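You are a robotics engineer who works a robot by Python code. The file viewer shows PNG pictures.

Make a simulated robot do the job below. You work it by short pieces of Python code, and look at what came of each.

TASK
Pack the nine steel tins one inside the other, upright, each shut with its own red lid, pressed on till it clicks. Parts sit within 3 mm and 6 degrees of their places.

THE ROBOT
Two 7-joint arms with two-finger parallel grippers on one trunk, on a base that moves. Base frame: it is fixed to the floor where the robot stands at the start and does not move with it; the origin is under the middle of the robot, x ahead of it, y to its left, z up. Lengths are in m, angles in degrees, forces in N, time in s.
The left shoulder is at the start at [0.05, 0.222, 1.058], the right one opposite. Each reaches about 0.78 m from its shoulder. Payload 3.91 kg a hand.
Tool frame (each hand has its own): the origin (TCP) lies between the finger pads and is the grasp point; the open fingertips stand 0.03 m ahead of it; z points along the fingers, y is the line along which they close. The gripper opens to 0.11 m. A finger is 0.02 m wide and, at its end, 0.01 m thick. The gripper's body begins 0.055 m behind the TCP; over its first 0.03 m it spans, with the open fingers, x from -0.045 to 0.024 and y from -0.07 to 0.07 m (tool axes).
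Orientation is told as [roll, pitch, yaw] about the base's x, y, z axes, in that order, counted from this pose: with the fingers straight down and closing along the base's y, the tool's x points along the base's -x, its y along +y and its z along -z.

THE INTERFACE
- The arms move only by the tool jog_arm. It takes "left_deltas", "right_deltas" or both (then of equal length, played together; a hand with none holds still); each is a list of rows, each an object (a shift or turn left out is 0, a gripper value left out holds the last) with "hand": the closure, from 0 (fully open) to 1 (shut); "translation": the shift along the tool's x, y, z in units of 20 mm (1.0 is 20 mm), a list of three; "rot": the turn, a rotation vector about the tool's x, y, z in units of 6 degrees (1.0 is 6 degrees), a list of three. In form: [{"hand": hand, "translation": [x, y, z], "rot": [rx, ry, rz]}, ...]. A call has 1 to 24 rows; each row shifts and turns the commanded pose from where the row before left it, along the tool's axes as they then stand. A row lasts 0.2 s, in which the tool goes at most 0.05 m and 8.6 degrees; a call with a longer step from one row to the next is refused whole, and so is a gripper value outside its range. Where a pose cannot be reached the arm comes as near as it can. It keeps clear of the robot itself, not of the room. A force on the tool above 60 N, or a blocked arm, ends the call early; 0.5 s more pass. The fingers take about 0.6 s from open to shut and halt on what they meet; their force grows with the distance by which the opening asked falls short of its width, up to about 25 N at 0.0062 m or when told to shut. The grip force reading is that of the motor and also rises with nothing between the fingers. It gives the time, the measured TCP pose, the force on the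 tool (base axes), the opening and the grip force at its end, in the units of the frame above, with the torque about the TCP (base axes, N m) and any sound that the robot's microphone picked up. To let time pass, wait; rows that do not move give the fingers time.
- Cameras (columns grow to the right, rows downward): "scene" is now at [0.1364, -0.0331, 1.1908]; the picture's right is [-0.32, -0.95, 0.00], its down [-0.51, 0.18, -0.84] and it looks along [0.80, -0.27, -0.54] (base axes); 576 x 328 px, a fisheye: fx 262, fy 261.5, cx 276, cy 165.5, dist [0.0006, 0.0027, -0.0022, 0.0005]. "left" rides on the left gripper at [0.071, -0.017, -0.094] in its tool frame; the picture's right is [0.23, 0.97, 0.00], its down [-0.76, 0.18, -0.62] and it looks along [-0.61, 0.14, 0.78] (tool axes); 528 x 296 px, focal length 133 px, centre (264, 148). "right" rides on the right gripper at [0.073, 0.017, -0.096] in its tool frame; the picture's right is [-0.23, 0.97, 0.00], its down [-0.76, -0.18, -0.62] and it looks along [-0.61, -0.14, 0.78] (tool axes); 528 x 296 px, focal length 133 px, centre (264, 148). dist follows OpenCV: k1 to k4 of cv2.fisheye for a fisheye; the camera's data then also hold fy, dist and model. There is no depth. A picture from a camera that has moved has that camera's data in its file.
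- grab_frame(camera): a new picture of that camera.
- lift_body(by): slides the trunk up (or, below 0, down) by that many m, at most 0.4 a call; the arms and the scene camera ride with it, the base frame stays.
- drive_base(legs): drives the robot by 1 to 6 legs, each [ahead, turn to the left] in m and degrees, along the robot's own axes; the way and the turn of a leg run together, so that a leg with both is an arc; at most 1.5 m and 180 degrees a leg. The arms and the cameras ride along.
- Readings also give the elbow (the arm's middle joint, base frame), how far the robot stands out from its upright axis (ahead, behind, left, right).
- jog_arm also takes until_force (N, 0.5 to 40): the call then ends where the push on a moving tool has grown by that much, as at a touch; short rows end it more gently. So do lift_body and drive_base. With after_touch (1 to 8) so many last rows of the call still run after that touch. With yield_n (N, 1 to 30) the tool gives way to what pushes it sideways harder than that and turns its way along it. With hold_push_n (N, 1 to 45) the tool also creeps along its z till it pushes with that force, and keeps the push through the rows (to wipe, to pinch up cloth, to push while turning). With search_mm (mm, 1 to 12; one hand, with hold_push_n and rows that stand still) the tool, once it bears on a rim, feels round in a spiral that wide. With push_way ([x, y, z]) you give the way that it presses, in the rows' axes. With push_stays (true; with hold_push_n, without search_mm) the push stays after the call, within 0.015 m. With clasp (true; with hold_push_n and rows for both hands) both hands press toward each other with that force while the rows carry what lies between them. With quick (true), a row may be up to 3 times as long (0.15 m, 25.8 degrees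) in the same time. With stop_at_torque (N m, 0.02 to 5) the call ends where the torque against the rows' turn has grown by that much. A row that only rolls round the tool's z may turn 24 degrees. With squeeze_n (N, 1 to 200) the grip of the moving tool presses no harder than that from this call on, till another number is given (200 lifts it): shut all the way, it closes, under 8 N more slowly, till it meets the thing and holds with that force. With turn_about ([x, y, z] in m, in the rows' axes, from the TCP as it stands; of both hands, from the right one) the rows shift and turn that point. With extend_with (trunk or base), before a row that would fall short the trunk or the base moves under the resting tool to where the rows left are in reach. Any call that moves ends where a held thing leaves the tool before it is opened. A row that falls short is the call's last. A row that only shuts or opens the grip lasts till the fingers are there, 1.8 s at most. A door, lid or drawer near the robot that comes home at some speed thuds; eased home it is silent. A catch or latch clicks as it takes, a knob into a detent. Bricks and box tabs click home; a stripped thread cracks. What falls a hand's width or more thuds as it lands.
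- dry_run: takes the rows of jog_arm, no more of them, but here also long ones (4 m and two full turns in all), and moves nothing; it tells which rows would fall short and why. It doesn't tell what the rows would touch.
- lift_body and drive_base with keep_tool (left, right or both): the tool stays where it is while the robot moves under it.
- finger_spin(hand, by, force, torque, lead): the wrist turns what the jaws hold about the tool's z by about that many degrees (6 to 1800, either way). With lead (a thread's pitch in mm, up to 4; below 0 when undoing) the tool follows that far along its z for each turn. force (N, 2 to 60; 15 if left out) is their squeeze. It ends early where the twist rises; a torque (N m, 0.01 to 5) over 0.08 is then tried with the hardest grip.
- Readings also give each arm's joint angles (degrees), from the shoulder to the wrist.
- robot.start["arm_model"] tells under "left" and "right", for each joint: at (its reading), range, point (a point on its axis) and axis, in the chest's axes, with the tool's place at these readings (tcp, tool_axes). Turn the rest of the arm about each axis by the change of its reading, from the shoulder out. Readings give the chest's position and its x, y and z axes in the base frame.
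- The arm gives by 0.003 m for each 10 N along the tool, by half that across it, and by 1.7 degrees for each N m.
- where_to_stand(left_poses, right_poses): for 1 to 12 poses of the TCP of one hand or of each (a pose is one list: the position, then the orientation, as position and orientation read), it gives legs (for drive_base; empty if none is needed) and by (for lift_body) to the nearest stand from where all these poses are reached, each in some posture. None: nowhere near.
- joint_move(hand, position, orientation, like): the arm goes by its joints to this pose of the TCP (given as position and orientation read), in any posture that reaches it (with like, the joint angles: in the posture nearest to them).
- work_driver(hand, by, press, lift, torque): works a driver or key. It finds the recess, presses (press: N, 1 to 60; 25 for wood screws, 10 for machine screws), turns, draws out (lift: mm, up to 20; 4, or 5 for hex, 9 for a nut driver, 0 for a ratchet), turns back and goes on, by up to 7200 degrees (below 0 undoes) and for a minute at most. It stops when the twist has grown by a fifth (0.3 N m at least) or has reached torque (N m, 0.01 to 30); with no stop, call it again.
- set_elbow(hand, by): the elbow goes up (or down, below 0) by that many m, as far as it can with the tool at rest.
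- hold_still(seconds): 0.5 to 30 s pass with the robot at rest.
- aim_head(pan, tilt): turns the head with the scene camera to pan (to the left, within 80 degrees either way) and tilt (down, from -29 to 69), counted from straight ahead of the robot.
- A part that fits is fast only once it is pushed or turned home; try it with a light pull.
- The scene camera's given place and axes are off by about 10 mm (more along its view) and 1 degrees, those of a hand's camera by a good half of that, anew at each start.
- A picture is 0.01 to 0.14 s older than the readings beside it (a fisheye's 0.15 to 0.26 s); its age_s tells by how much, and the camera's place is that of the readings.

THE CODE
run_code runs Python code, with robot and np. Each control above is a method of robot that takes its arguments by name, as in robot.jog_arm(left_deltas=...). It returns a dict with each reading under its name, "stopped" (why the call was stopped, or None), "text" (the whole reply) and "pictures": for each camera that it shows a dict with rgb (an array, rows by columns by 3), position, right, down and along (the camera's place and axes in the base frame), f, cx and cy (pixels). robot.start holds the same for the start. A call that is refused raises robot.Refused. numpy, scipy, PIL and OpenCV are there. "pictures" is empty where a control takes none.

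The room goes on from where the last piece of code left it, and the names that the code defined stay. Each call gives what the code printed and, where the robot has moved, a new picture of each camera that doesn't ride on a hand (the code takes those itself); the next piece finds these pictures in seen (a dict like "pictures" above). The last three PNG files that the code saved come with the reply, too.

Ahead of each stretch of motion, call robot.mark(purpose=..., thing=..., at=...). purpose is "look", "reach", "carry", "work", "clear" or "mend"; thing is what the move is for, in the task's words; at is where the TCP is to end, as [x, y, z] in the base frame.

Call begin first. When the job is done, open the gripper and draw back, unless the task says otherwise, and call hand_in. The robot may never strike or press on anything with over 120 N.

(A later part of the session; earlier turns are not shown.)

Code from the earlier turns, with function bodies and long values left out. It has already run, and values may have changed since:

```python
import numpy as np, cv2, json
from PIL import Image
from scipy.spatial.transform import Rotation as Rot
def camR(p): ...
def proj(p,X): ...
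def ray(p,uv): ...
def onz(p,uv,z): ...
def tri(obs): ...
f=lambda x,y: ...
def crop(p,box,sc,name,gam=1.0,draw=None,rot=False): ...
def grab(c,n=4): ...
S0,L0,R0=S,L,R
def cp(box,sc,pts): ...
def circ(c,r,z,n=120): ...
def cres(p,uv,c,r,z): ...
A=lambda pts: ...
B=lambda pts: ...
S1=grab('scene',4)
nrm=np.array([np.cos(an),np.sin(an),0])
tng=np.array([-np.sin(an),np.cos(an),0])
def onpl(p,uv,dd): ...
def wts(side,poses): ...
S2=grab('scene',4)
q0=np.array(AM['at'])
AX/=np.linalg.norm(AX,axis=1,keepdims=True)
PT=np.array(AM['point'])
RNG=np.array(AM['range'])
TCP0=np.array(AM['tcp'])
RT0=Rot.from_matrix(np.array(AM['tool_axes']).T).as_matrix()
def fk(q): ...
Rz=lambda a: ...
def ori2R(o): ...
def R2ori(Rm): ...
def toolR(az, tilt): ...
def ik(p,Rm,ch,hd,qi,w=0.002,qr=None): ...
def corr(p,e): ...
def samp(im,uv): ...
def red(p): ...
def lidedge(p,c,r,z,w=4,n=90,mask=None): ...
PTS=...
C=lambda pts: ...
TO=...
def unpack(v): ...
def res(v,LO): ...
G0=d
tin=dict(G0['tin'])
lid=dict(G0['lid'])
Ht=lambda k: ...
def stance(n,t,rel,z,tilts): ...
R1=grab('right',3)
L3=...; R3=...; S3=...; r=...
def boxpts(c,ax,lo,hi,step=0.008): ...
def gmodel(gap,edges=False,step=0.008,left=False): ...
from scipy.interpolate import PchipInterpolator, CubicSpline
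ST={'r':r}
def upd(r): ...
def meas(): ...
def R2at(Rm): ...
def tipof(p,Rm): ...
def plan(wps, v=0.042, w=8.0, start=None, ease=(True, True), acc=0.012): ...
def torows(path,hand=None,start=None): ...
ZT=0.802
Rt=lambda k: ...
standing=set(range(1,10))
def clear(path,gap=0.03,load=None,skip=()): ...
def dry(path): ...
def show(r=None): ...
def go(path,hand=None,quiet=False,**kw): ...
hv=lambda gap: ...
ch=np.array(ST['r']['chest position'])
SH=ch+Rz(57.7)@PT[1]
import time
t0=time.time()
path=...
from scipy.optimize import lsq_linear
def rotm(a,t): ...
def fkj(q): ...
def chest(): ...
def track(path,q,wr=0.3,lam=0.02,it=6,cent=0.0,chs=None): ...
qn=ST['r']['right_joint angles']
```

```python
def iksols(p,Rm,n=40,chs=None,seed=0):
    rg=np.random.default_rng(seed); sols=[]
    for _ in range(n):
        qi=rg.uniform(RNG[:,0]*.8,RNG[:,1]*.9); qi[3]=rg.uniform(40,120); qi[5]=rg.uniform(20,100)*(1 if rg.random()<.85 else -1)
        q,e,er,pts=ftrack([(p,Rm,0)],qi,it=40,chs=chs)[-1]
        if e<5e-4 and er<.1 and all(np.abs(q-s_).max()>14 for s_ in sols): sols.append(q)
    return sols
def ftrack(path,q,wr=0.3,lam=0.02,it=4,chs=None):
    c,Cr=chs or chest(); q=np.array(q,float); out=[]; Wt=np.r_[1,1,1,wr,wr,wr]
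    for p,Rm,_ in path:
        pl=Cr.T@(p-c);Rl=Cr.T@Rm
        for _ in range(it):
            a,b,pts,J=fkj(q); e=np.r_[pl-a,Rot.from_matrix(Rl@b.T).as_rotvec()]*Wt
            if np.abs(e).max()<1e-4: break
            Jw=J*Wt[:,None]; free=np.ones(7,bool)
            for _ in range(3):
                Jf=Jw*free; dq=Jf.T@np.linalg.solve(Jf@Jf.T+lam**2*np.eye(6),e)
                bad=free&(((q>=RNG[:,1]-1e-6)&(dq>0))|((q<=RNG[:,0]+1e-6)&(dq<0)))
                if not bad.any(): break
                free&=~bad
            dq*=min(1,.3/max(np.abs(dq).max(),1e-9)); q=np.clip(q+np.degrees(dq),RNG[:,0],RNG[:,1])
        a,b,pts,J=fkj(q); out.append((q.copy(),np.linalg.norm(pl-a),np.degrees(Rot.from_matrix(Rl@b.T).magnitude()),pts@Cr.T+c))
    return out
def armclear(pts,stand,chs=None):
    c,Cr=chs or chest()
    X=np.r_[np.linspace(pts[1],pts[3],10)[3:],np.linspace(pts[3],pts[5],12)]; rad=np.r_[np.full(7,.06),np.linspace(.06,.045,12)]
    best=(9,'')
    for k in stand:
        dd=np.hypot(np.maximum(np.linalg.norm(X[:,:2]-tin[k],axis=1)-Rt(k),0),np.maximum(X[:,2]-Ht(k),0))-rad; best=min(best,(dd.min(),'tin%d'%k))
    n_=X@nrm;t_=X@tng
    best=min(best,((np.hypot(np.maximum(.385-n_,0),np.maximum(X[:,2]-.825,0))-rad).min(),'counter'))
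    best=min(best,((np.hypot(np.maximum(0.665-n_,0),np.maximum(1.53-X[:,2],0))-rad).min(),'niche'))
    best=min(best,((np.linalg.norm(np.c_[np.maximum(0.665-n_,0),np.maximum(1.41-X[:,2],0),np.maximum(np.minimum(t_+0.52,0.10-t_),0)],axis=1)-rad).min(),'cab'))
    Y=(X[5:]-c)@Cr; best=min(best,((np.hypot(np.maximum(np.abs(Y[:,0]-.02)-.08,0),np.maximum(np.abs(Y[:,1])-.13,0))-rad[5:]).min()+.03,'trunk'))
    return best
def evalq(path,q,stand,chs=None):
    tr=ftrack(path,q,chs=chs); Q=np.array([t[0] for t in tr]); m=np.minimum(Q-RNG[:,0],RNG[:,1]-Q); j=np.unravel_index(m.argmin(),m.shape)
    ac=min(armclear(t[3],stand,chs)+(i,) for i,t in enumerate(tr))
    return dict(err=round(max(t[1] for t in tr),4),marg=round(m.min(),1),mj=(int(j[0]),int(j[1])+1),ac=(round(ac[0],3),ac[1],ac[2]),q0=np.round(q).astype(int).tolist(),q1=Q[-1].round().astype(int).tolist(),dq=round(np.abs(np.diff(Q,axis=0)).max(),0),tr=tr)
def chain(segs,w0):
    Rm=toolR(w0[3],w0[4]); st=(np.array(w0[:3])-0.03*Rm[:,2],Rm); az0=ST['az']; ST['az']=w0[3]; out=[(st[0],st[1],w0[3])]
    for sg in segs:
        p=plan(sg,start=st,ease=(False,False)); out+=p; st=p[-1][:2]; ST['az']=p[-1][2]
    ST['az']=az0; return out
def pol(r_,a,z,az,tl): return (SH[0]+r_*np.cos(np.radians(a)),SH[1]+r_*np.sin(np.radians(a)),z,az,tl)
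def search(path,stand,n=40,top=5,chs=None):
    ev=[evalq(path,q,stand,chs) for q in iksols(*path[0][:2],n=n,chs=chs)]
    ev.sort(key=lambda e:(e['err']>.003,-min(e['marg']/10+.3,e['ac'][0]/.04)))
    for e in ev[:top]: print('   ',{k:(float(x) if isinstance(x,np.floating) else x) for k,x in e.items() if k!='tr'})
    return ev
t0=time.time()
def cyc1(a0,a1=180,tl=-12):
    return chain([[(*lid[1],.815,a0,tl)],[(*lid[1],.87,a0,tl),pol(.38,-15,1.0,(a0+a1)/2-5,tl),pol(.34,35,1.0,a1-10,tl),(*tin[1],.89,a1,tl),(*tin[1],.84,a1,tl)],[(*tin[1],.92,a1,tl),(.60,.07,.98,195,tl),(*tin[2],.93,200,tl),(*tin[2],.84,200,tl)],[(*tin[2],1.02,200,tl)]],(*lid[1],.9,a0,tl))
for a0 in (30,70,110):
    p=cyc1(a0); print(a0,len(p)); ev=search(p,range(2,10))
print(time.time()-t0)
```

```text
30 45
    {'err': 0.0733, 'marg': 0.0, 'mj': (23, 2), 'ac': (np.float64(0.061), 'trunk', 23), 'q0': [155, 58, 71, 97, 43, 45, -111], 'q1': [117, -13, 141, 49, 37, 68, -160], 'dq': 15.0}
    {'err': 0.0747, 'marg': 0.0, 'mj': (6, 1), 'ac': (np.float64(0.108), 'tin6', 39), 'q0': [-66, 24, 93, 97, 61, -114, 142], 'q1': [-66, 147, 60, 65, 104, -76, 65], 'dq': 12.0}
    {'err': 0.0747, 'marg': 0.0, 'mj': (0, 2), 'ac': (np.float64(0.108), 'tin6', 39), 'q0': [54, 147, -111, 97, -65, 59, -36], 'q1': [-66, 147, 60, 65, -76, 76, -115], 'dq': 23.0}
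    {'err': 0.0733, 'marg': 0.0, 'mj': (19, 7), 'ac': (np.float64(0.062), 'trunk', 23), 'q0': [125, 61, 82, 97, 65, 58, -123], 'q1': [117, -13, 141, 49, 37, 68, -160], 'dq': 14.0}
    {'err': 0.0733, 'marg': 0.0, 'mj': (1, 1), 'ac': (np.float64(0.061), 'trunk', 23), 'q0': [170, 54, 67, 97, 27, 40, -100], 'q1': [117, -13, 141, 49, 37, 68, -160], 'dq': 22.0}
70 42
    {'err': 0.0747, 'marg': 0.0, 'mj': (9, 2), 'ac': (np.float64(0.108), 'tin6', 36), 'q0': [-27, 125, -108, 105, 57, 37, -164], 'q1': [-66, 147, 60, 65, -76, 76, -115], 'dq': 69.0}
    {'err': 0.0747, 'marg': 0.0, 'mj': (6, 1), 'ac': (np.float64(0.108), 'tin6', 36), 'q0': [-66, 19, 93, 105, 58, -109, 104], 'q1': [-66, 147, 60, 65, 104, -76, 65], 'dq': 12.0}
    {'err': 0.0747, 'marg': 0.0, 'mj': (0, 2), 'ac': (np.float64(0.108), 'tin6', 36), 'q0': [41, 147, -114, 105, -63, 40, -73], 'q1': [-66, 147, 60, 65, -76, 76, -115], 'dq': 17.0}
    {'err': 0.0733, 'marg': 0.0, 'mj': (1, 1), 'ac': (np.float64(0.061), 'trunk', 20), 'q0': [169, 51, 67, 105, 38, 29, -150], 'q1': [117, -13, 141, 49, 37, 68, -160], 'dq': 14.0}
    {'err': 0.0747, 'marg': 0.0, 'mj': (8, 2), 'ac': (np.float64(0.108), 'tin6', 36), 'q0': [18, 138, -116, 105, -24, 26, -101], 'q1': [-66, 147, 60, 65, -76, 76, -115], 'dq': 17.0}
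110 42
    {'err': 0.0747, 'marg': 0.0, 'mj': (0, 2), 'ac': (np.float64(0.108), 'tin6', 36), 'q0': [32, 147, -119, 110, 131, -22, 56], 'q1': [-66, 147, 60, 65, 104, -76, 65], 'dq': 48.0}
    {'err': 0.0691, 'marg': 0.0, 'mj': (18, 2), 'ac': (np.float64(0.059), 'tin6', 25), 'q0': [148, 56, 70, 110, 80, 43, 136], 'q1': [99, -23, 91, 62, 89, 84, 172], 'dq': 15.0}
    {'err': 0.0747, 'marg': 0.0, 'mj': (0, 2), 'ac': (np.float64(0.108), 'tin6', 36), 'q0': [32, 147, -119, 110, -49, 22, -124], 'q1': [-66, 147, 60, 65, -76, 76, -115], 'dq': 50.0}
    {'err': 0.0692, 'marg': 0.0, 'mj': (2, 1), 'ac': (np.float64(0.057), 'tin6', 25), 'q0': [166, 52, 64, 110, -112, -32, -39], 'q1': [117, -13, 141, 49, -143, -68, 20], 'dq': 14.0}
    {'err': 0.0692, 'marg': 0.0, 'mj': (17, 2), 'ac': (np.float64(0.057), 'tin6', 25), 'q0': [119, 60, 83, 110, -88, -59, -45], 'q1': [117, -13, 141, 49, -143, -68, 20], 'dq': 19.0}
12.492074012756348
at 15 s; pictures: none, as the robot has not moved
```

```python
def manifold(p,Rm,chs=None,step=9,flip=False):
    c,Cr=chs or chest(); out=[]
    seeds=iksols(p,Rm,n=24,chs=chs)
    for s0 in seeds:
        if s0[5]<0 and not flip: continue
        if any(np.abs(s0-o).max()<step*1.2 for o in out): continue
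        out.append(s0)
        for sg in(1,-1):
            q=s0.copy(); prev=None
            for _ in range(70):
                J=fkj(q)[3]; nv=np.linalg.svd(J)[2][-1]
                nv=nv*sg*np.sign(nv[np.abs(nv).argmax()]) if prev is None else nv*np.sign(nv@prev); prev=nv
                q2=q+nv*step/np.abs(nv).max()
                if (q2<RNG[:,0]).any() or (q2>RNG[:,1]).any(): break
                q,e,er,_=ftrack([(p,Rm,0)],q2,it=10,chs=chs)[-1]
                if e>1e-3: break
                if not any(np.abs(q-o).max()<step*.6 for o in out): out.append(q)
    return out
def search(path,stand,top=4,chs=None,flt=lambda q:True):
    ev=[evalq(path,q,stand,chs) for q in manifold(*path[0][:2],chs=chs) if flt(q)]
    ev.sort(key=lambda e:(round(e['err']/.004),-min(e['marg']/10+.3,e['ac'][0]/.04)))
    print('  n',len(ev),'ok',sum(e['err']<.003 for e in ev))
    for e in ev[:top]: print('   err',e['err'],'marg',e['marg'],e['mj'],'clear %.3f'%e['ac'][0],e['ac'][1:],e['q0'],e['q1'],e['dq'])
    return ev
t0=time.time()
for a0 in (0,30,60):
    p=cyc1(a0); print(a0,len(p)); ev=search(p,range(2,10))
print(time.time()-t0)
print(np.round(manifold(*cyc1(30)[0][:2])).astype(int))
```

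```text
0 49
  n 33 ok 1
   err 0.0001 marg 0.0 (0, 2) clear 0.051 ('tin5', 32) [60, 147, -111, 90, -63, 67, -12] [87, 24, -63, 49, -120, 101, -124] 19.0
   err 0.0653 marg 0.0 (20, 7) clear 0.002 ('trunk', 32) [73, 64, 106, 90, 85, 88, -98] [78, -12, 35, 49, 134, 106, -163] 17.0
   err 0.0653 marg 0.0 (20, 6) clear 0.002 ('trunk', 32) [64, 63, 109, 90, 89, 92, -98] [78, -12, 35, 49, 134, 106, -163] 17.0
   err 0.0653 marg 0.0 (13, 6) clear 0.002 ('trunk', 32) [55, 61, 113, 90, 94, 97, -98] [78, -12, 35, 49, 134, 106, -163] 17.0
30 45
  n 33 ok 0
   err 0.0656 marg 0.0 (15, 7) clear 0.002 ('trunk', 28) [73, 60, 105, 97, 89, 83, -129] [78, -12, 35, 49, 134, 106, -163] 17.0
   err 0.0656 marg 0.0 (15, 7) clear 0.002 ('trunk', 28) [65, 58, 108, 97, 93, 88, -129] [78, -12, 35, 49, 134, 106, -163] 17.0
   err 0.0656 marg 0.0 (14, 6) clear 0.002 ('trunk', 28) [56, 57, 111, 97, 98, 93, -129] [78, -12, 35, 49, 134, 106, -163] 17.0
   err 0.0656 marg 0.0 (10, 6) clear 0.002 ('trunk', 28) [47, 55, 113, 97, 103, 99, -128] [78, -12, 35, 49, 134, 106, -163] 17.0
60 43
  n 34 ok 0
   err 0.0637 marg 0.0 (9, 7) clear 0.002 ('trunk', 26) [73, 57, 105, 103, 96, 80, -163] [78, -12, 35, 49, 134, 106, -163] 14.0
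   err 0.0637 marg 0.0 (9, 7) clear 0.002 ('trunk', 26) [64, 55, 108, 103, 100, 86, -162] [78, -12, 35, 49, 134, 106, -163] 14.0
   err 0.0637 marg 0.0 (10, 6) clear 0.002 ('trunk', 26) [55, 54, 110, 103, 104, 91, -161] [78, -12, 35, 49, 134, 106, -163] 14.0
   err 0.0637 marg 0.0 (10, 6) clear 0.002 ('trunk', 26) [46, 51, 113, 103, 108, 97, -159] [78, -12, 35, 49, 134, 106, -163] 14.0
22.429855585098267
[[ 155   58   71   97   43   45 -111]
 [ 164   56   68   97   34   42 -105]
 [ 146   59   74   97   51   49 -116]
 [ 137   60   77   97   57   53 -120]
 [ 128   61   81   97   63   57 -122]
 [ 119   62   85   97   68   61 -125]
 [ 109   62   89   97   72   65 -126]
 [ 100   62   93   97   77   70 -127]
 [  91   61   97   97   81   74 -128]
 [  82   61  101   97   85   78 -129]
 [  73   60  105   97   89   83 -129]
 [  65   58  108   97   93   88 -129]
 [  56   57  111   97   98   93 -129]
 [  47   55  113   97  103   99 -128]
 [  38   52  115   97  108  104 -126]
 [  29   50  116   97  114  110 -124]
 [  54  147 -111   97  -65   59  -36]
 [  45  144 -113   97  -56   52  -41]
 [  38  142 -115   97  -47   47  -46]
 [  31  139 -116   97  -38   43  -52]
 [  25  137 -116   97  -29   40  -58]
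 [  20  135 -117   97  -20   39  -65]
 [  14  133 -117   97  -11   37  -72]
 [   9  131 -116   97   -2   37  -79]
 [   4  130 -116   97    7   37  -85]
 [  -2  128 -115   97   16   38  -92]
 [  -9  126 -114   97   25   40  -99]
 [ -16  124 -112   97   34   42 -105]
 [ -25  122 -110   97   43   45 -111]
 [ -34  121 -106   97   51   49 -116]
 [ -43  120 -103   97   57   53 -119]
 [ -52  119  -99   97   63   57 -122]
 [ -61  118  -95   97   68   61 -125]]
at 15 s; pictures: none, as the robot has not moved
```

```python
c0,Cr0=chest()
def cyc1(a0,a1=185,tl=-14,rv=.38,zv=.99,am=None):
    am=am or (a0+a1)/2
    return chain([[(*lid[1],.815,a0,tl)],[(*lid[1],.86,a0,tl),pol(rv+.02,-25,zv-.05,a0+(am-a0)*.6,tl),pol(rv,10,zv,am+10,tl),pol(.35,40,zv,a1-20,tl),(*tin[1],.89,a1,tl),(*tin[1],.84,a1,tl)],[(*tin[1],.92,a1,tl),(.60,.07,.98,195,tl),(*tin[2],.93,200,tl),(*tin[2],.84,200,tl)],[(*tin[2],1.02,200,tl)]],(*lid[1],.9,a0,tl))
t0=time.time()
for zc in (1.157,1.23):
  for a0 in (-10,30,70):
    chs=(np.r_[c0[:2],zc],Cr0); print(zc,a0); ev=search(cyc1(a0),range(2,10),chs=chs,flt=lambda q:q[2]<0,top=3)
print(time.time()-t0)
```

```text
1.157 -10
  n 17 ok 2
   err 0.0001 marg 0.0 (0, 2) clear 0.055 ('tin6', 43) [66, 147, -109, 87, -66, 74, -2] [88, 26, -66, 53, -118, 100, -121] 13.0
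   err 0.0005 marg 0.0 (20, 6) clear 0.055 ('tin6', 43) [57, 144, -113, 87, -56, 68, -6] [88, 26, -66, 53, -118, 100, -121] 13.0
   err 0.0733 marg 0.0 (39, 2) clear 0.106 ('tin6', 43) [50, 142, -115, 87, -47, 62, -11] [-66, 147, 61, 66, -78, 76, -114] 19.0
1.157 30
  n 17 ok 1
   err 0.0002 marg 0.0 (19, 6) clear 0.055 ('tin6', 38) [57, 147, -110, 96, -70, 64, -33] [88, 26, -66, 53, -118, 100, -121] 13.0
   err 0.0733 marg 0.0 (34, 2) clear 0.106 ('tin6', 38) [48, 144, -112, 96, -61, 56, -37] [-66, 147, 61, 66, -78, 76, -114] 20.0
   err 0.0733 marg 0.0 (26, 2) clear 0.106 ('tin6', 38) [40, 141, -114, 96, -52, 50, -42] [-66, 147, 61, 66, -78, 76, -114] 12.0
1.157 70
  n 17 ok 0
   err 0.0733 marg 0.0 (10, 2) clear 0.106 ('tin6', 37) [-30, 126, -106, 106, 58, 35, -164] [-66, 147, 61, 66, -78, 76, -114] 46.0
   err 0.0733 marg 0.0 (10, 2) clear 0.106 ('tin6', 37) [-22, 127, -108, 106, 50, 31, -158] [-66, 147, 61, 66, -78, 76, -114] 44.0
   err 0.0733 marg 0.0 (10, 2) clear 0.106 ('tin6', 37) [-15, 129, -110, 106, 40, 28, -151] [-66, 147, 61, 66, -78, 76, -114] 43.0
1.23 -10
  n 19 ok 6
   err 0.0001 marg 6.3 (3, 3) clear 0.083 ('tin7', 43) [65, 137, -124, 83, -58, 59, -6] [80, 27, -67, 55, -120, 93, -119] 14.0
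   err 0.0001 marg 6.1 (0, 2) clear 0.083 ('tin7', 43) [72, 141, -121, 83, -67, 65, -2] [83, 28, -74, 55, -114, 90, -118] 14.0
   err 0.0001 marg 3.0 (3, 3) clear 0.080 ('tin6', 43) [58, 134, -126, 83, -49, 54, -10] [77, 26, -60, 55, -126, 95, -121] 14.0
1.23 30
  n 20 ok 5
   err 0.0001 marg 8.3 (0, 2) clear 0.083 ('tin7', 38) [62, 139, -122, 92, -72, 54, -31] [80, 27, -66, 55, -121, 93, -119] 14.0
   err 0.0001 marg 4.3 (0, 2) clear 0.083 ('tin7', 38) [71, 143, -119, 92, -81, 62, -28] [83, 28, -75, 55, -114, 90, -118] 14.0
   err 0.0001 marg 4.3 (23, 6) clear 0.080 ('tin6', 38) [54, 135, -123, 92, -63, 47, -35] [77, 26, -59, 55, -127, 96, -121] 14.0
1.23 70
  n 19 ok 4
   err 0.0001 marg 5.8 (22, 6) clear 0.081 ('tin6', 37) [54, 140, -123, 102, -81, 39, -58] [78, 26, -61, 55, -125, 95, -121] 14.0
   err 0.0001 marg 2.9 (0, 2) clear 0.083 ('tin7', 37) [63, 144, -121, 102, -89, 48, -57] [81, 28, -69, 55, -119, 92, -119] 14.0
   err 0.0001 marg 0.1 (22, 6) clear 0.077 ('tin6', 37) [46, 136, -123, 102, -73, 32, -61] [75, 25, -54, 55, -131, 98, -122] 14.0
22.149799585342407
at 15 s; pictures: none, as the robot has not moved
```

```python
def W_(xy,z,az,tl): return (xy[0],xy[1],z,az,tl)
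Hh=lambda k:Ht(k)-ZT
def cyc(k,tl,a0,a1,a2,via1,via2):
    g=0.007+0.01*abs(np.sin(np.radians(tl)))
    segs=[[W_(lid[k],ZT+.006+g,a0,tl)],[W_(lid[k],.86,a0,tl)]+[(*v_,tl) for v_ in via1]+[W_(tin[k],Ht(k)+.06,a1,tl),W_(tin[k],Ht(k)+g,a1,tl)]]
    if k<9:
        zc=Ht(k+1)+Hh(k)+g+.015
        segs+=[[W_(tin[k],Ht(k)+.06,a1,tl)]+[(*v_,tl) for v_ in via2]+[W_(tin[k+1],zc,a2,tl)],[W_(tin[k+1],Ht(k)+g+.003,a2,tl)],[W_(tin[k+1],Ht(k+1)+.06,a2,tl)]]
    return chain(segs,W_(lid[k],.88,a0,tl))
CY={'2n':(2,1.23,-24,140,205,140,[(.70,-.40,1.0,155),(.62,-.1,1.01,185)],[(.62,.10,1.0,195),(.53,-.06,1.0,165)]),
'2f':(2,1.23,24,-25,50,70,[(.70,-.40,1.0,-5),(.62,-.1,1.01,30)],[(.62,.10,1.0,50),(.53,-.06,1.0,60)]),
'3':(3,1.23,0,0,60,80,[(.57,-.42,.92,30)],[(.54,-.2,.99,65),(.52,-.05,1.0,75)]),
'3n':(3,1.23,0,80,150,190,[(.57,-.42,.92,110)],[(.54,-.2,.99,155),(.52,-.05,1.0,175)]),
'4':(4,1.23,40,-45,60,10,[(.72,-.5,.97,-20),(.66,-.2,1.03,20)],[(.58,.06,1.09,55),(.64,-.1,1.09,35)]),
'5':(5,1.23,10,-15,10,35,[(.69,-.4,.95,-5)],[(.665,-.24,1.10,15)]),
'6':(6,1.23,42,-55,35,47,[(.64,-.5,.94,-25),(.66,-.25,1.0,15)],[(.67,-.04,1.13,40),(.73,.1,1.17,45)]),
'7':(7,1.23,42,-13,47,32,[(.74,-.38,.95,-5),(.66,-.15,1.03,25),(.70,.1,1.05,45)],[(.75,.15,1.2,45)]),
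'8':(8,1.14,45,-35,32,14,[(.76,-.5,.95,-20),(.68,-.2,1.07,15)],[(.80,-.01,1.24,30)]),
'9':(9,1.14,20,-35,14,14,[(.70,-.45,.98,-15),(.76,-.28,1.09,5)],[])}
t0=time.time()
for nm,(k,zc,tl,a0,a1,a2,v1,v2) in CY.items():
    p=cyc(k,tl,a0,a1,a2,v1,v2); chs=(np.r_[c0[:2],zc],Cr0); standing=set(range(k,10))
    print(nm,clear(p,0.025,skip=(k,k+1))); ev=search(p,range(k,10),chs=chs,top=3,flt=lambda q:q[2]<0 or k in(4,6,7,8))
standing=set(range(1,10))
print(time.time()-t0)
```

```text
2n {'tin4': (0.023, 'cam', 26), 'table': (0.015, 'fin2', 2)}
  n 28 ok 15
   err 0.0006 marg 1.0 (35, 6) clear 0.094 ('tin6', 26) [76, 100, -121, 53, -81, 41, -123] [60, 86, -82, 140, -120, 98, -26] 34.0
   err 0.0011 marg 0.3 (2, 3) clear 0.096 ('tin6', 26) [85, 101, -126, 53, -85, 43, -123] [63, 86, -86, 140, -120, 98, -26] 36.0
   err 0.0002 marg 0.0 (2, 3) clear 0.115 ('tin4', 26) [130, 113, -135, 53, -117, 60, -127] [118, 84, -143, 140, -118, 94, -24] 18.0
2f {'tin4': (0.016, 'fin2', 26), 'tin5': (0.023, 'body', 42), 'tin7': (0.019, 'cam', 26), 'table': (0.015, 'fin2', 2)}
  n 28 ok 0
   err 0.0099 marg 0.0 (2, 3) clear 0.097 ('tin6', 26) [123, 114, -131, 55, -109, 54, 35] [103, 130, -121, 141, -113, 60, 3] 16.0
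   err 0.0099 marg 0.0 (36, 4) clear 0.098 ('tin6', 26) [132, 117, -129, 55, -117, 59, 33] [104, 131, -122, 141, -113, 61, 2] 16.0
   err 0.0099 marg 0.0 (36, 4) clear 0.101 ('tin6', 26) [140, 121, -126, 55, -126, 63, 29] [120, 138, -127, 141, -115, 73, -4] 18.0
3 {'tin5': (0.027, 'fin2', 13), 'table': (0.018, 'fin2', 2)}
  n 25 ok 4
   err 0.0001 marg 7.0 (22, 6) clear 0.100 ('tin6', 27) [52, 138, -121, 115, -78, 29, 19] [68, 31, -60, 73, -114, 101, 12] 13.0
   err 0.0001 marg 4.9 (0, 2) clear 0.111 ('tin6', 27) [61, 142, -121, 115, -85, 37, 21] [73, 33, -69, 73, -107, 96, 14] 13.0
   err 0.0001 marg 0.6 (0, 2) clear 0.122 ('tin6', 27) [70, 146, -120, 115, -91, 46, 21] [78, 34, -78, 73, -101, 92, 15] 13.0
3n {'tin5': (0.034, 'fin', 12), 'table': (0.018, 'fin2', 2)}
  n 22 ok 4
   err 0.0001 marg 7.5 (0, 2) clear 0.105 ('tin6', 28) [56, 139, -121, 115, -81, 32, -60] [70, 32, -64, 73, -111, 99, -97] 13.0
   err 0.0001 marg 3.3 (0, 2) clear 0.115 ('tin6', 28) [65, 144, -121, 115, -87, 40, -59] [75, 34, -72, 73, -105, 95, -96] 13.0
   err 0.0001 marg 2.7 (22, 6) clear 0.093 ('tin6', 28) [47, 136, -120, 115, -73, 24, -64] [65, 30, -55, 73, -118, 103, -99] 14.0
4 {'table': (0.01, 'fin2', 2)}
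  n 27 ok 9
   err 0.0001 marg 0.7 (41, 4) clear 0.116 ('tin6', 28) [108, 137, -121, 58, -123, 36, 49] [102, 116, -117, 141, -146, 76, 82] 12.0
   err 0.0001 marg 0.7 (41, 4) clear 0.112 ('tin6', 28) [99, 132, -128, 58, -116, 29, 56] [86, 113, -106, 141, -146, 71, 89] 12.0
   err 0.0001 marg 0.0 (5, 2) clear 0.117 ('tin6', 28) [135, 144, -97, 58, -147, 52, 26] [108, 118, -122, 141, -146, 77, 79] 17.0
5 {'table': (0.017, 'fin2', 2)}
  n 34 ok 33
   err 0.0001 marg 20.9 (6, 2) clear 0.108 ('cab', 20) [29, 117, -90, 102, -80, 26, 57] [-31, 121, 15, 110, -79, 58, 55] 16.0
   err 0.0001 marg 15.8 (15, 2) clear 0.124 ('cab', 21) [20, 118, -85, 102, -74, 22, 54] [-28, 130, 7, 110, -72, 49, 53] 11.0
   err 0.0001 marg 12.4 (16, 6) clear 0.132 ('tin5', 2) [91, 126, -116, 102, -105, 60, 54] [87, 77, -86, 110, -98, 86, 56] 10.0
6 {'tin8': (0.008, 'body', 38), 'tin7': (0.03, 'body', 38), 'table': (0.009, 'fin2', 2)}
  n 30 ok 0
   err 0.0035 marg 0.0 (2, 3) clear 0.066 ('trunk', 27) [82, 79, 133, 92, 148, 45, -96] [106, -6, 137, 52, 72, 31, -37] 19.0
   err 0.0035 marg 0.0 (14, 4) clear 0.066 ('trunk', 27) [91, 80, 126, 92, 148, 44, -99] [106, -6, 138, 52, 72, 31, -37] 18.0
   err 0.0035 marg 0.0 (14, 4) clear 0.066 ('trunk', 27) [100, 81, 119, 92, 148, 43, -101] [106, -6, 138, 52, 72, 31, -37] 18.0
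7 {'tin8': (0.023, 'body', 24), 'tin9': (0.023, 'body', 40), 'table': (0.009, 'fin2', 2)}
  n 45 ok 33
   err 0.0001 marg 2.0 (12, 4) clear 0.091 ('cab', 29) [80, 104, -122, 84, -143, 34, 95] [92, 67, -92, 84, -121, 60, 51] 20.0
   err 0.0001 marg 2.0 (12, 4) clear 0.091 ('cab', 29) [71, 103, -116, 84, -144, 33, 99] [86, 67, -84, 84, -123, 62, 50] 18.0
   err 0.0001 marg 2.0 (12, 4) clear 0.091 ('cab', 29) [62, 102, -109, 84, -144, 31, 102] [79, 66, -74, 84, -125, 65, 48] 15.0
8 {'tin9': (0.02, 'body', 41), 'table': (0.008, 'fin2', 2)}
  n 55 ok 43
   err 0.0008 marg 3.4 (16, 4) clear 0.033 ('trunk', 18) [131, 74, 106, 52, 81, 18, -50] [144, 6, 124, 96, 72, 25, -57] 20.0
   err 0.0001 marg 3.4 (16, 4) clear 0.058 ('niche', 35) [126, 123, -108, 52, -136, 49, 34] [122, 90, -101, 96, -121, 80, 47] 14.0
   err 0.0001 marg 3.4 (16, 4) clear 0.058 ('niche', 35) [117, 121, -111, 52, -128, 45, 39] [107, 90, -86, 96, -121, 80, 47] 14.0
9 {'table': (0.016, 'fin2', 2)}
  n 0 ok 0
53.49624538421631
at 15 s; pictures: none, as the robot has not moved
```

```python
robot.mark(purpose='reach',thing='smallest red lid',at=[0.499,-0.19,1.337])
r=upd(robot.lift_body(by=0.073)); ST['cmd']=meas(); show(); print(r['trunk travel left (down, up)'])
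SH=chest()[0]+chest()[1]@PT[1]
qn=np.array(r['right_joint angles'])
for wp in ([(0.62,-0.40,1.12,140,-7),(0.56,-0.63,0.97,50,-14),(*lid[1],0.91,40,-14)],[(0.66,-0.35,1.08,170,-7),(0.60,-0.60,0.95,80,-14),(*lid[1],0.91,60,-14)]):
    path=plan(wp,w=8.5); e=evalq(path,qn,standing); print(len(path),{k:x for k,x in e.items() if k!='tr'},dry(path))
Rm=toolR(40,-14); pg=np.r_[lid[1],0.91]-0.03*Rm[:,2]
qg=ftrack([(pg,Rm,0)],[62,139,-122,92,-72,54,-38],it=20)[0][0]; print(qg)
c,Cr=chest(); pj=[]
for s_ in np.linspace(0,1,13):
    a,b,pts,_=fkj(qn+(qg-qn)*s_); pj.append((Cr@a+c,Cr@b,0)); print(tipof(*pj[-1][:2]).round(3),(Cr@b)[:,2].round(2),armclear(pts@Cr.T+c,standing))
print(clear(pj,0.11))
```

```text
t 16.6 stop: None | tip [ 0.4981 -0.1899  1.3063] az/tilt [237.8  -0. ] roll -0.1 | dcmd [0. 0. 0.] | F [-0.4, 0.4, 0.0] T [0.01, 0.02, -0.02] gap 0.11 gf 0.1
   q [4.9, 121.8, 39.0, 109.4, -41.0, 113.1, -139.8] elb [0.5192, -0.4495, 1.4018] chest [0.0977, -0.2413, 1.2313]
[-0.473, 0.009]
27 {'err': np.float64(0.0099), 'marg': np.float64(0.0), 'mj': (2, 6), 'ac': (np.float64(0.107), 'cab', 12), 'q0': [5, 122, 39, 109, -41, 113, -140], 'q1': [67, 144, -118, 96, -82, 59, -36], 'dq': np.float64(24.0)} right hand would fall short: row 19, 20, 21, 22, 23, 24 (row 19: joint 2, 6 at its end (1 is at the shoulder); short by 0.019 m and 6.0 degrees; another posture of the arm reaches the last pose; with extend_with the robot looks for a place from which the rows are in reach)
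25 {'err': np.float64(0.0001), 'marg': np.float64(0.0), 'mj': (2, 6), 'ac': (np.float64(0.113), 'niche', 3), 'q0': [5, 122, 39, 109, -41, 113, -140], 'q1': [67, 146, -118, 101, -89, 56, -50], 'dq': np.float64(25.0)} every row is in reach
[  59.731   140.3057 -120.1138   95.736   -74.574    52.1114  -37.622 ]
[ 0.498 -0.19   1.306] [-0. -0. -1.] (np.float64(0.1395497497961307), 'cab')
[ 0.529 -0.187  1.286] [-0.02  0.   -1.  ] (np.float64(0.11347067056201003), 'niche')
[ 0.565 -0.195  1.263] [-0.02  0.01 -1.  ] (np.float64(0.08512723600846957), 'niche')
[ 0.601 -0.213  1.238] [-0.02  0.01 -1.  ] (np.float64(0.0687475331063762), 'niche')
[ 0.636 -0.243  1.211] [-0.01  0.01 -1.  ] (np.float64(0.0702565382224917), 'niche')
[ 0.665 -0.284  1.182] [ 0.    0.01 -1.  ] (np.float64(0.08835460440825789), 'niche')
[ 0.687 -0.334  1.15 ] [ 0.01 -0.01 -1.  ] (np.float64(0.06469178264407002), 'cab')
[ 0.697 -0.391  1.115] [ 0.01 -0.03 -1.  ] (np.float64(0.04863422700206877), 'cab')
[ 0.694 -0.452  1.077] [-0.   -0.06 -1.  ] (np.float64(0.07019345726191131), 'cab')
[ 0.677 -0.514  1.037] [-0.02 -0.09 -1.  ] (np.float64(0.1123354583315456), 'cab')
[ 0.644 -0.572  0.995] [-0.06 -0.12 -0.99] (np.float64(0.16015969690432036), 'cab')
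[ 0.596 -0.623  0.952] [-0.12 -0.14 -0.98] (np.float64(0.21185310231943316), 'cab')
[ 0.536 -0.664  0.91 ] [-0.19 -0.16 -0.97] (np.float64(0.24999611761112892), 'trunk')
{}
at 17 s; pictures: scene
```

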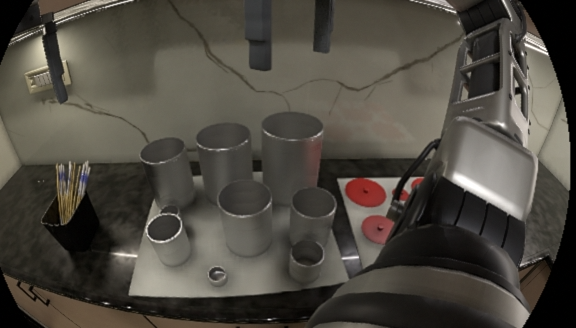

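```python
DB={}
def snap(name,cams=('right',),n=4):
    for c_ in cams:
        p=grab(c_,n); p['tcp']=meas(); p['gap']=ST['r']['right_finger_gap']; p['cam']=c_[0]; DB[c_[0].upper()+name]=p
snap('4',('scene','left','right'))
robot.mark(purpose='reach',thing='smallest red lid',at=pg.tolist())
r=upd(robot.joint_move(hand='right',position=pg.tolist(),orientation=R2ori(Rm).tolist(),like=qg.tolist()))
ST['cmd']=(pg,Rm); ST['az']=40; show(); print(r['text'][:300])
snap('5',('scene','right'))
p=corr(DB['R5'],G0['r'])
crop(DB['R5'],(0,0,528,296),3,'a.png',1,[(proj(p,circ(lid[k],Rt(k),0.806,60)),(0,255,0)) for k in (1,3,4,6,9)]);
crop(DB['R5'],(200,90,330,200),10,'b.png');
```

```text
t 21.6 stop: None | tip [ 0.5341 -0.6657  0.9109] az/tilt [ 40.1 -14. ] roll 0.1 | dcmd [-1.6 -2.   0.9] | F [-0.8, 0.4, 0.5] T [0.02, -0.01, 0.02] gap 0.11 gf 0.1
   q [57.1, 139.2, -120.6, 95.9, -72.3, 49.7, -38.3] elb [0.3895, -0.5859, 1.3378] chest [0.0974, -0.2414, 1.2318]
time: 21.6
left_position: [0.3419, 0.08, 1.3326]
left_orientation: [0.1, 0.0, 57.8]
left_contact_force: [0.1, 0.0, 0.1]
left_ft_torque: [0.02, 0.01, -0.05]
left_finger_gap: 0.1102
left_gripper_force: 0.1
left_joint angles: [122.1, -0.2, -76.8, 61.1, -65.7, 115.1, -109.3]
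left_elbow: [0.0856, 0.1183,
at 22 s; pictures: scene, a.png, b.png
```

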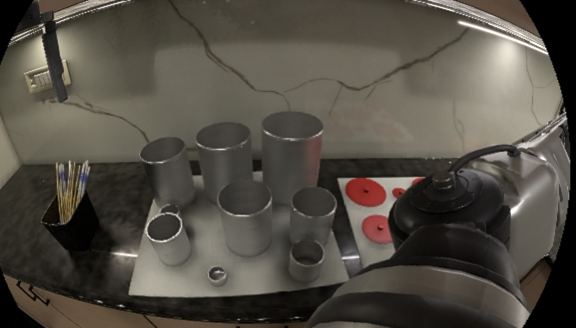

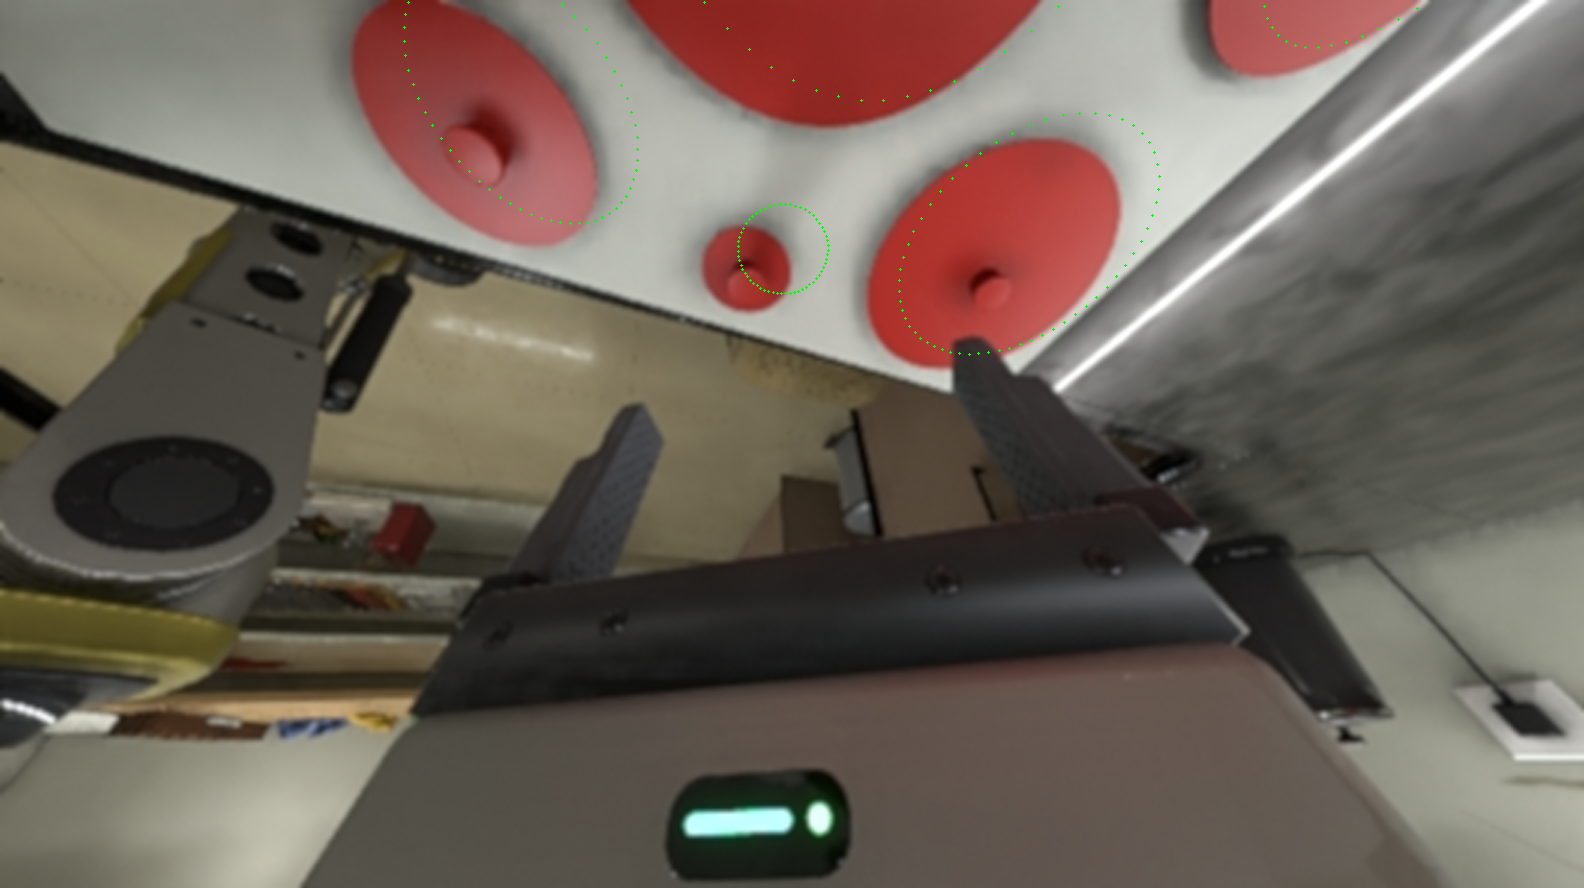

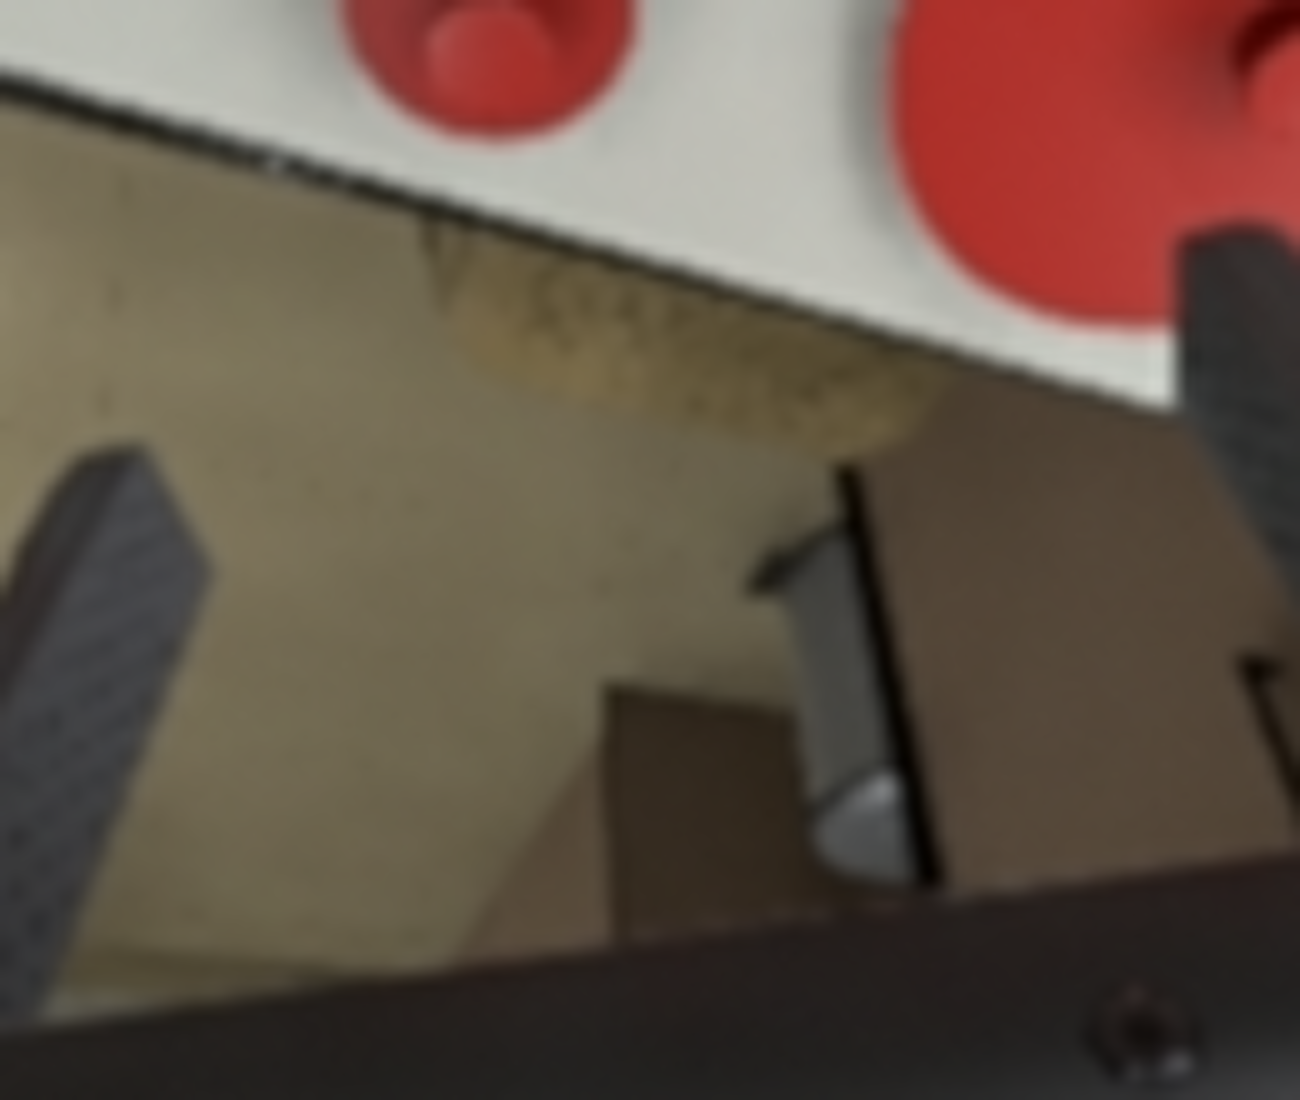

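```python
for n_,p_ in dict(S0=S0,S1=S1,S2=S2,S3=S3,L0=L0,L3=L3,R0=R0,R1=R1,R3=R3).items(): p_['cam']=n_[0].lower(); DB[n_]=p_
PAR={'s':np.zeros(9),'l':np.zeros(9),'r':np.zeros(9),'zt':np.array([.8]),'sz':np.array([.023,.008,.027,.0255,.023,.008,.002])}  # r0,dr,h0,dh,lid r0,lid top z,lid thickness
l0={1:[.5391,-.6415],2:[.8527,-.5553],3:[.5425,-.5341],4:[.7379,-.76],5:[.6974,-.4482],6:[.5907,-.7554],7:[.852,-.428],8:[.874,-.6843],9:[.6847,-.6066]}
for k in range(1,10): PAR['t%d'%k]=np.array(tin[k],float); PAR['l%d'%k]=np.array(l0[k],float)
for k in PTS: PAR['p'+k]=G0['pt'][k].copy()
PTS['A_fr'].update(S3=f(1072,793),R3=f(672,100)); PTS['A_fl'].update(S3=f(347,836),L3=f(773,312))
PTS['B_br'].update(R3=f(39,87)); PTS['B_bl']=dict(S3=f(1022,481),R3=f(515,351)); PAR['pB_bl']=np.array([.92,-.35,.8])
def camof(n,Pm=None):
    Pm=Pm or PAR; p=DB[n]; e=Pm[p['cam']]; q=corr(p,e[:6]); q['cx']=p['cx']-.5+e[6]; q['cy']=p['cy']-.5+e[7]; q['f']=p['f']*(1+e[8])
    if 'fy' in p: q['fy']=p['fy']*(1+e[8])
    return corr(q,Pm['i'+n]) if 'i'+n in Pm else q
def silres(cam,u,c,r,ztop,th):
    X=onz(cam,u,ztop); near=((X[:,:2]-c)*(cam['position'][:2]-X[:,:2])).sum(1)>0
    out=np.zeros(len(u))
    if near.any(): out[near]=cres(cam,u[near],c,r,ztop-th)
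    if (~near).any(): out[~near]=cres(cam,u[~near],c,r,ztop)
    return out
LOBS={}; TOBS=list(TO); FOBS=[]; EXTRA=[]
def allres(Pm,names=None):
    cams={}; out=[]; zt=Pm['zt'][0]; r0,dr,h0,dh,lr,lz,th=Pm['sz']
    def cm(n):
        if n not in cams: cams[n]=camof(n,Pm)
        return cams[n]
    use=lambda n: names is None or n in names
    for c_,sp,sr in(('s',.007,.012),('l',.004,.007),('r',.004,.007)): out+=[Pm[c_]/np.array([sp]*3+[sr]*3+[.3,.3,.002])]
    out.append([(lz-.008)/.003,(th-.002)/.001])
    for k in Pm:
        if k[0]=='i': out.append(Pm[k]/np.array([.0007]*3+[.0012]*3))
    for k,o in PTS.items():
        for n,u in o.items():
            if use(n): out.append((proj(cm(n),Pm['p'+k])[0]-u)/.7)
        if k[0] in 'AB': out.append([(Pm['p'+k][2]-zt)/.0005])
    for n,k,w,u in TOBS:
        if use(n): out.append(cres(cm(n),u,Pm['t%s'%k],r0+dr*(int(str(k)[0])-1)-(.001 if w=='bot' else .001 if w=='ridge' else 0),zt+(0 if w=='bot' else h0+dh*(int(str(k)[0])-1)-(.0005 if w=='ridge' else 0)))/(1.0 if w!='ridge' else 1.2))
    for (n,k),u in LOBS.items():
        if use(n): out.append(silres(cm(n),u,Pm['l%d'%k],lr+dr*(k-1),zt+lz,th)/.6)
    for n,X,u in FOBS:
        if use(n): p_,R_=DB[n]['tcp']; out.append(((proj(cm(n),p_+np.atleast_2d(X)@R_.T)-u)/.8).ravel())
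    for fn in EXTRA: out.append(fn(Pm,cm))
    return np.concatenate(out)
def solve(keys=None,nit=8):
    keys=keys or list(PAR); sz=[len(PAR[k]) for k in keys]; x=np.concatenate([PAR[k] for k in keys]); ix=np.r_[0,np.cumsum(sz)]
    mk=lambda x:{**PAR,**{k:x[ix[i]:ix[i+1]] for i,k in enumerate(keys)}}
    for it in range(nit):
        e=allres(mk(x)); J=np.zeros((len(e),len(x)))
        for j in range(len(x)):
            x2=x.copy(); x2[j]+=1e-6; J[:,j]=(allres(mk(x2))-e)/1e-6
        w=1/np.sqrt(1+(e/2)**2); H=(J*w[:,None]).T@J+1e-3*np.eye(len(x)); dx=-np.linalg.solve(H,J.T@(w*e)); x=x+dx
        if np.abs(dx).max()<2e-4 or (it>1 and np.abs(J@dx).max()<.1): break
    PAR.update(mk(x)); sd=np.sqrt(np.diag(np.linalg.inv(H))); e=allres(PAR)
    print('rms %.2f n %d it %d'%(np.sqrt(np.mean(e**2)),len(e),it)); return {k:sd[ix[i]:ix[i+1]] for i,k in enumerate(keys)}
def findlids(n,ks=range(1,10),w=4,npts=36):
    cam=camof(n); r0,dr,h0,dh,lr,lz,th=PAR['sz']
    for k in ks:
        u=lidedge(cam,PAR['l%d'%k],lr+dr*(k-1),PAR['zt'][0]+lz,w=w,n=npts)
        if len(u)>7:
            e=silres(cam,u,PAR['l%d'%k],lr+dr*(k-1),PAR['zt'][0]+lz,th)
            LOBS[n,k]=u[np.abs(e)<(w+1 if w>2 else 1.2)]
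        else: LOBS.pop((n,k),None)
        if (n,k) in LOBS and len(LOBS[n,k])<6: LOBS.pop((n,k))
PAR['s'][:6]=G0['s']*.5
t0=time.time()
NL=['S0','S1','S2','S3','S4','L0','R0','R3','R4','R5']
for w in (4,3):
    for n in NL: findlids(n,w=w+(3 if n=='R5' else 0))
    sd=solve(nit=4)
print(time.time()-t0)
for k in PAR: print(k,PAR[k],sd[k] if k in('s','r','zt','sz','l1','t1') else '')
print({k:(len(u),round(float(np.std(silres(camof(k[0]),u,PAR['l%d'%k[1]],PAR['sz'][4]+PAR['sz'][1]*(k[1]-1),PAR['zt'][0]+PAR['sz'][5],PAR['sz'][6]))),2)) for k,u in LOBS.items()})
```

```text
rms 0.52 n 1707 it 3
rms 0.52 n 1901 it 3
64.94806098937988
s [-0.0056 -0.0033 -0.0154  0.003   0.0125  0.0035  0.0271 -0.2413 -0.0016] [0.0009 0.0009 0.0014 0.0015 0.0015 0.0005 0.2932 0.3006 0.0016]
l [-0.0015  0.0031 -0.0164  0.0085  0.0019 -0.0048 -0.1452 -0.1005  0.0001] 
r [-0.0027 -0.0037 -0.0026 -0.0085  0.0086 -0.0056 -0.1152  0.106   0.001 ] [0.001  0.0009 0.001  0.0016 0.0014 0.001  0.2109 0.2363 0.0015]
zt [0.8145] [0.0016]
sz [0.0234 0.0079 0.0258 0.0255 0.0223 0.0056 0.0012] [0.0004 0.     0.0013 0.0002 0.0001 0.0012 0.0002]
t1 [ 0.5002 -0.0347] [0.0016 0.001 ]
l1 [ 0.5251 -0.648 ] [0.0004 0.0006]
t2 [0.6546 0.1391] 
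l2 [ 0.8418 -0.5625] 
t3 [ 0.5483 -0.2376] 
l3 [ 0.5292 -0.5373] 
t4 [0.5599 0.0996] 
l4 [ 0.7251 -0.7719] 
t5 [ 0.6598 -0.2483] 
l5 [ 0.6858 -0.4521] 
t6 [ 0.6353 -0.0876] 
l6 [ 0.5769 -0.7629] 
t7 [0.7729 0.1801] 
l7 [ 0.8459 -0.4373] 
t8 [0.8176 0.0041] 
l8 [ 0.8605 -0.6931] 
t9 [ 0.8466 -0.185 ] 
l9 [ 0.6723 -0.613 ] 
pA_fr [ 0.5183 -0.3458  0.8144] 
pA_fl [0.4072 0.1796 0.8144] 
pB_fl [ 0.4589 -0.3897  0.8145] 
pB_br [ 0.9618 -0.8028  0.8145] 
pB_fr [ 0.5034 -0.8434  0.8145] 
ph1 [ 0.415  -0.2056  0.7007] 
ph2 [ 0.4028 -0.0827  0.6959] 
ph3 [ 0.4146 -0.2022  0.2455] 
ph4 [ 0.4024 -0.0831  0.2418] 
pB_bl [ 0.917  -0.3478  0.8145] 
{('S0', 1): (36, 0.48), ('S0', 2): (36, 0.4), ('S0', 3): (36, 0.12), ('S0', 4): (36, 0.26), ('S0', 5): (36, 0.12), ('S0', 6): (36, 0.2), ('S0', 7): (21, 0.14), ('S0', 8): (31, 0.15), ('S0', 9): (36, 0.1), ('S1', 1): (36, 0.42), ('S1', 2): (36, 0.26), ('S1', 3): (36, 0.17), ('S1', 4): (36, 0.25), ('S1', 5): (36, 0.1), ('S1', 6): (36, 0.18), ('S1', 7): (21, 0.12), ('S1', 8): (31, 0.14), ('S1', 9): (36, 0.1), ('S2', 3): (36, 0.23), ('S2', 5): (12, 0.17), ('S3', 2): (27, 0.39), ('S3', 5): (22, 0.36), ('S3', 7): (30, 0.41), ('S4', 2): (16, 0.61), ('S4', 5): (22, 0.59), ('S4', 7): (31, 0.54), ('L0', 1): (36, 0.28), ('L0', 2): (36, 0.13), ('L0', 3): (36, 0.11), ('L0', 4): (36, 0.2), ('L0', 5): (36, 0.08), ('L0', 6): (23, 0.14), ('L0', 7): (16, 0.11), ('L0', 8): (34, 0.1), ('L0', 9): (36, 0.12), ('R0', 3): (30, 0.2), ('R0', 4): (8, 0.25), ('R0', 5): (36, 0.18), ('R0', 6): (15, 0.21), ('R0', 9): (28, 0.12), ('R3', 2): (36, 0.17), ('R3', 5): (36, 0.18), ('R3', 7): (34, 0.08), ('R3', 8): (28, 0.25), ('R3', 9): (16, 0.19), ('R4', 2): (36, 0.27), ('R4', 5): (36, 0.22), ('R4', 7): (35, 0.28), ('R4', 8): (30, 0.27), ('R4', 9): (18, 0.16), ('R5', 3): (31,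 0.18), ('R5', 6): (34, 0.09), ('S2', 1): (13, 0.14), ('R5', 1): (36, 0.11), ('R5', 4): (10, 0.27)}
at 22 s; pictures: none, as the robot has not moved
```

```python
p=DB['R5']; cam=camof('R5'); p_,R_=p['tcp']
Pq,nm=gmodel(0.11,True,0.002); X=p_+Pq[(nm=='fin')]@R_.T
a=crop(p,(190,120,235,175),16,None,.7,[(proj(cam,X),(0,255,0))]); b=crop(p,(305,100,350,155),16,None,.7,[(proj(cam,X),(0,255,0))])
Image.fromarray(np.hstack([a,b])).save('a.png')
zt=PAR['zt'][0]; zl=zt+PAR['sz'][5]
a=crop(p,(135,25,185,75),14,None,1); b=crop(p,(225,65,275,115),14,None,1)
Image.fromarray(np.hstack([a,b])).save('b.png')
```

```text
at 22 s; pictures: a.png, b.png
```

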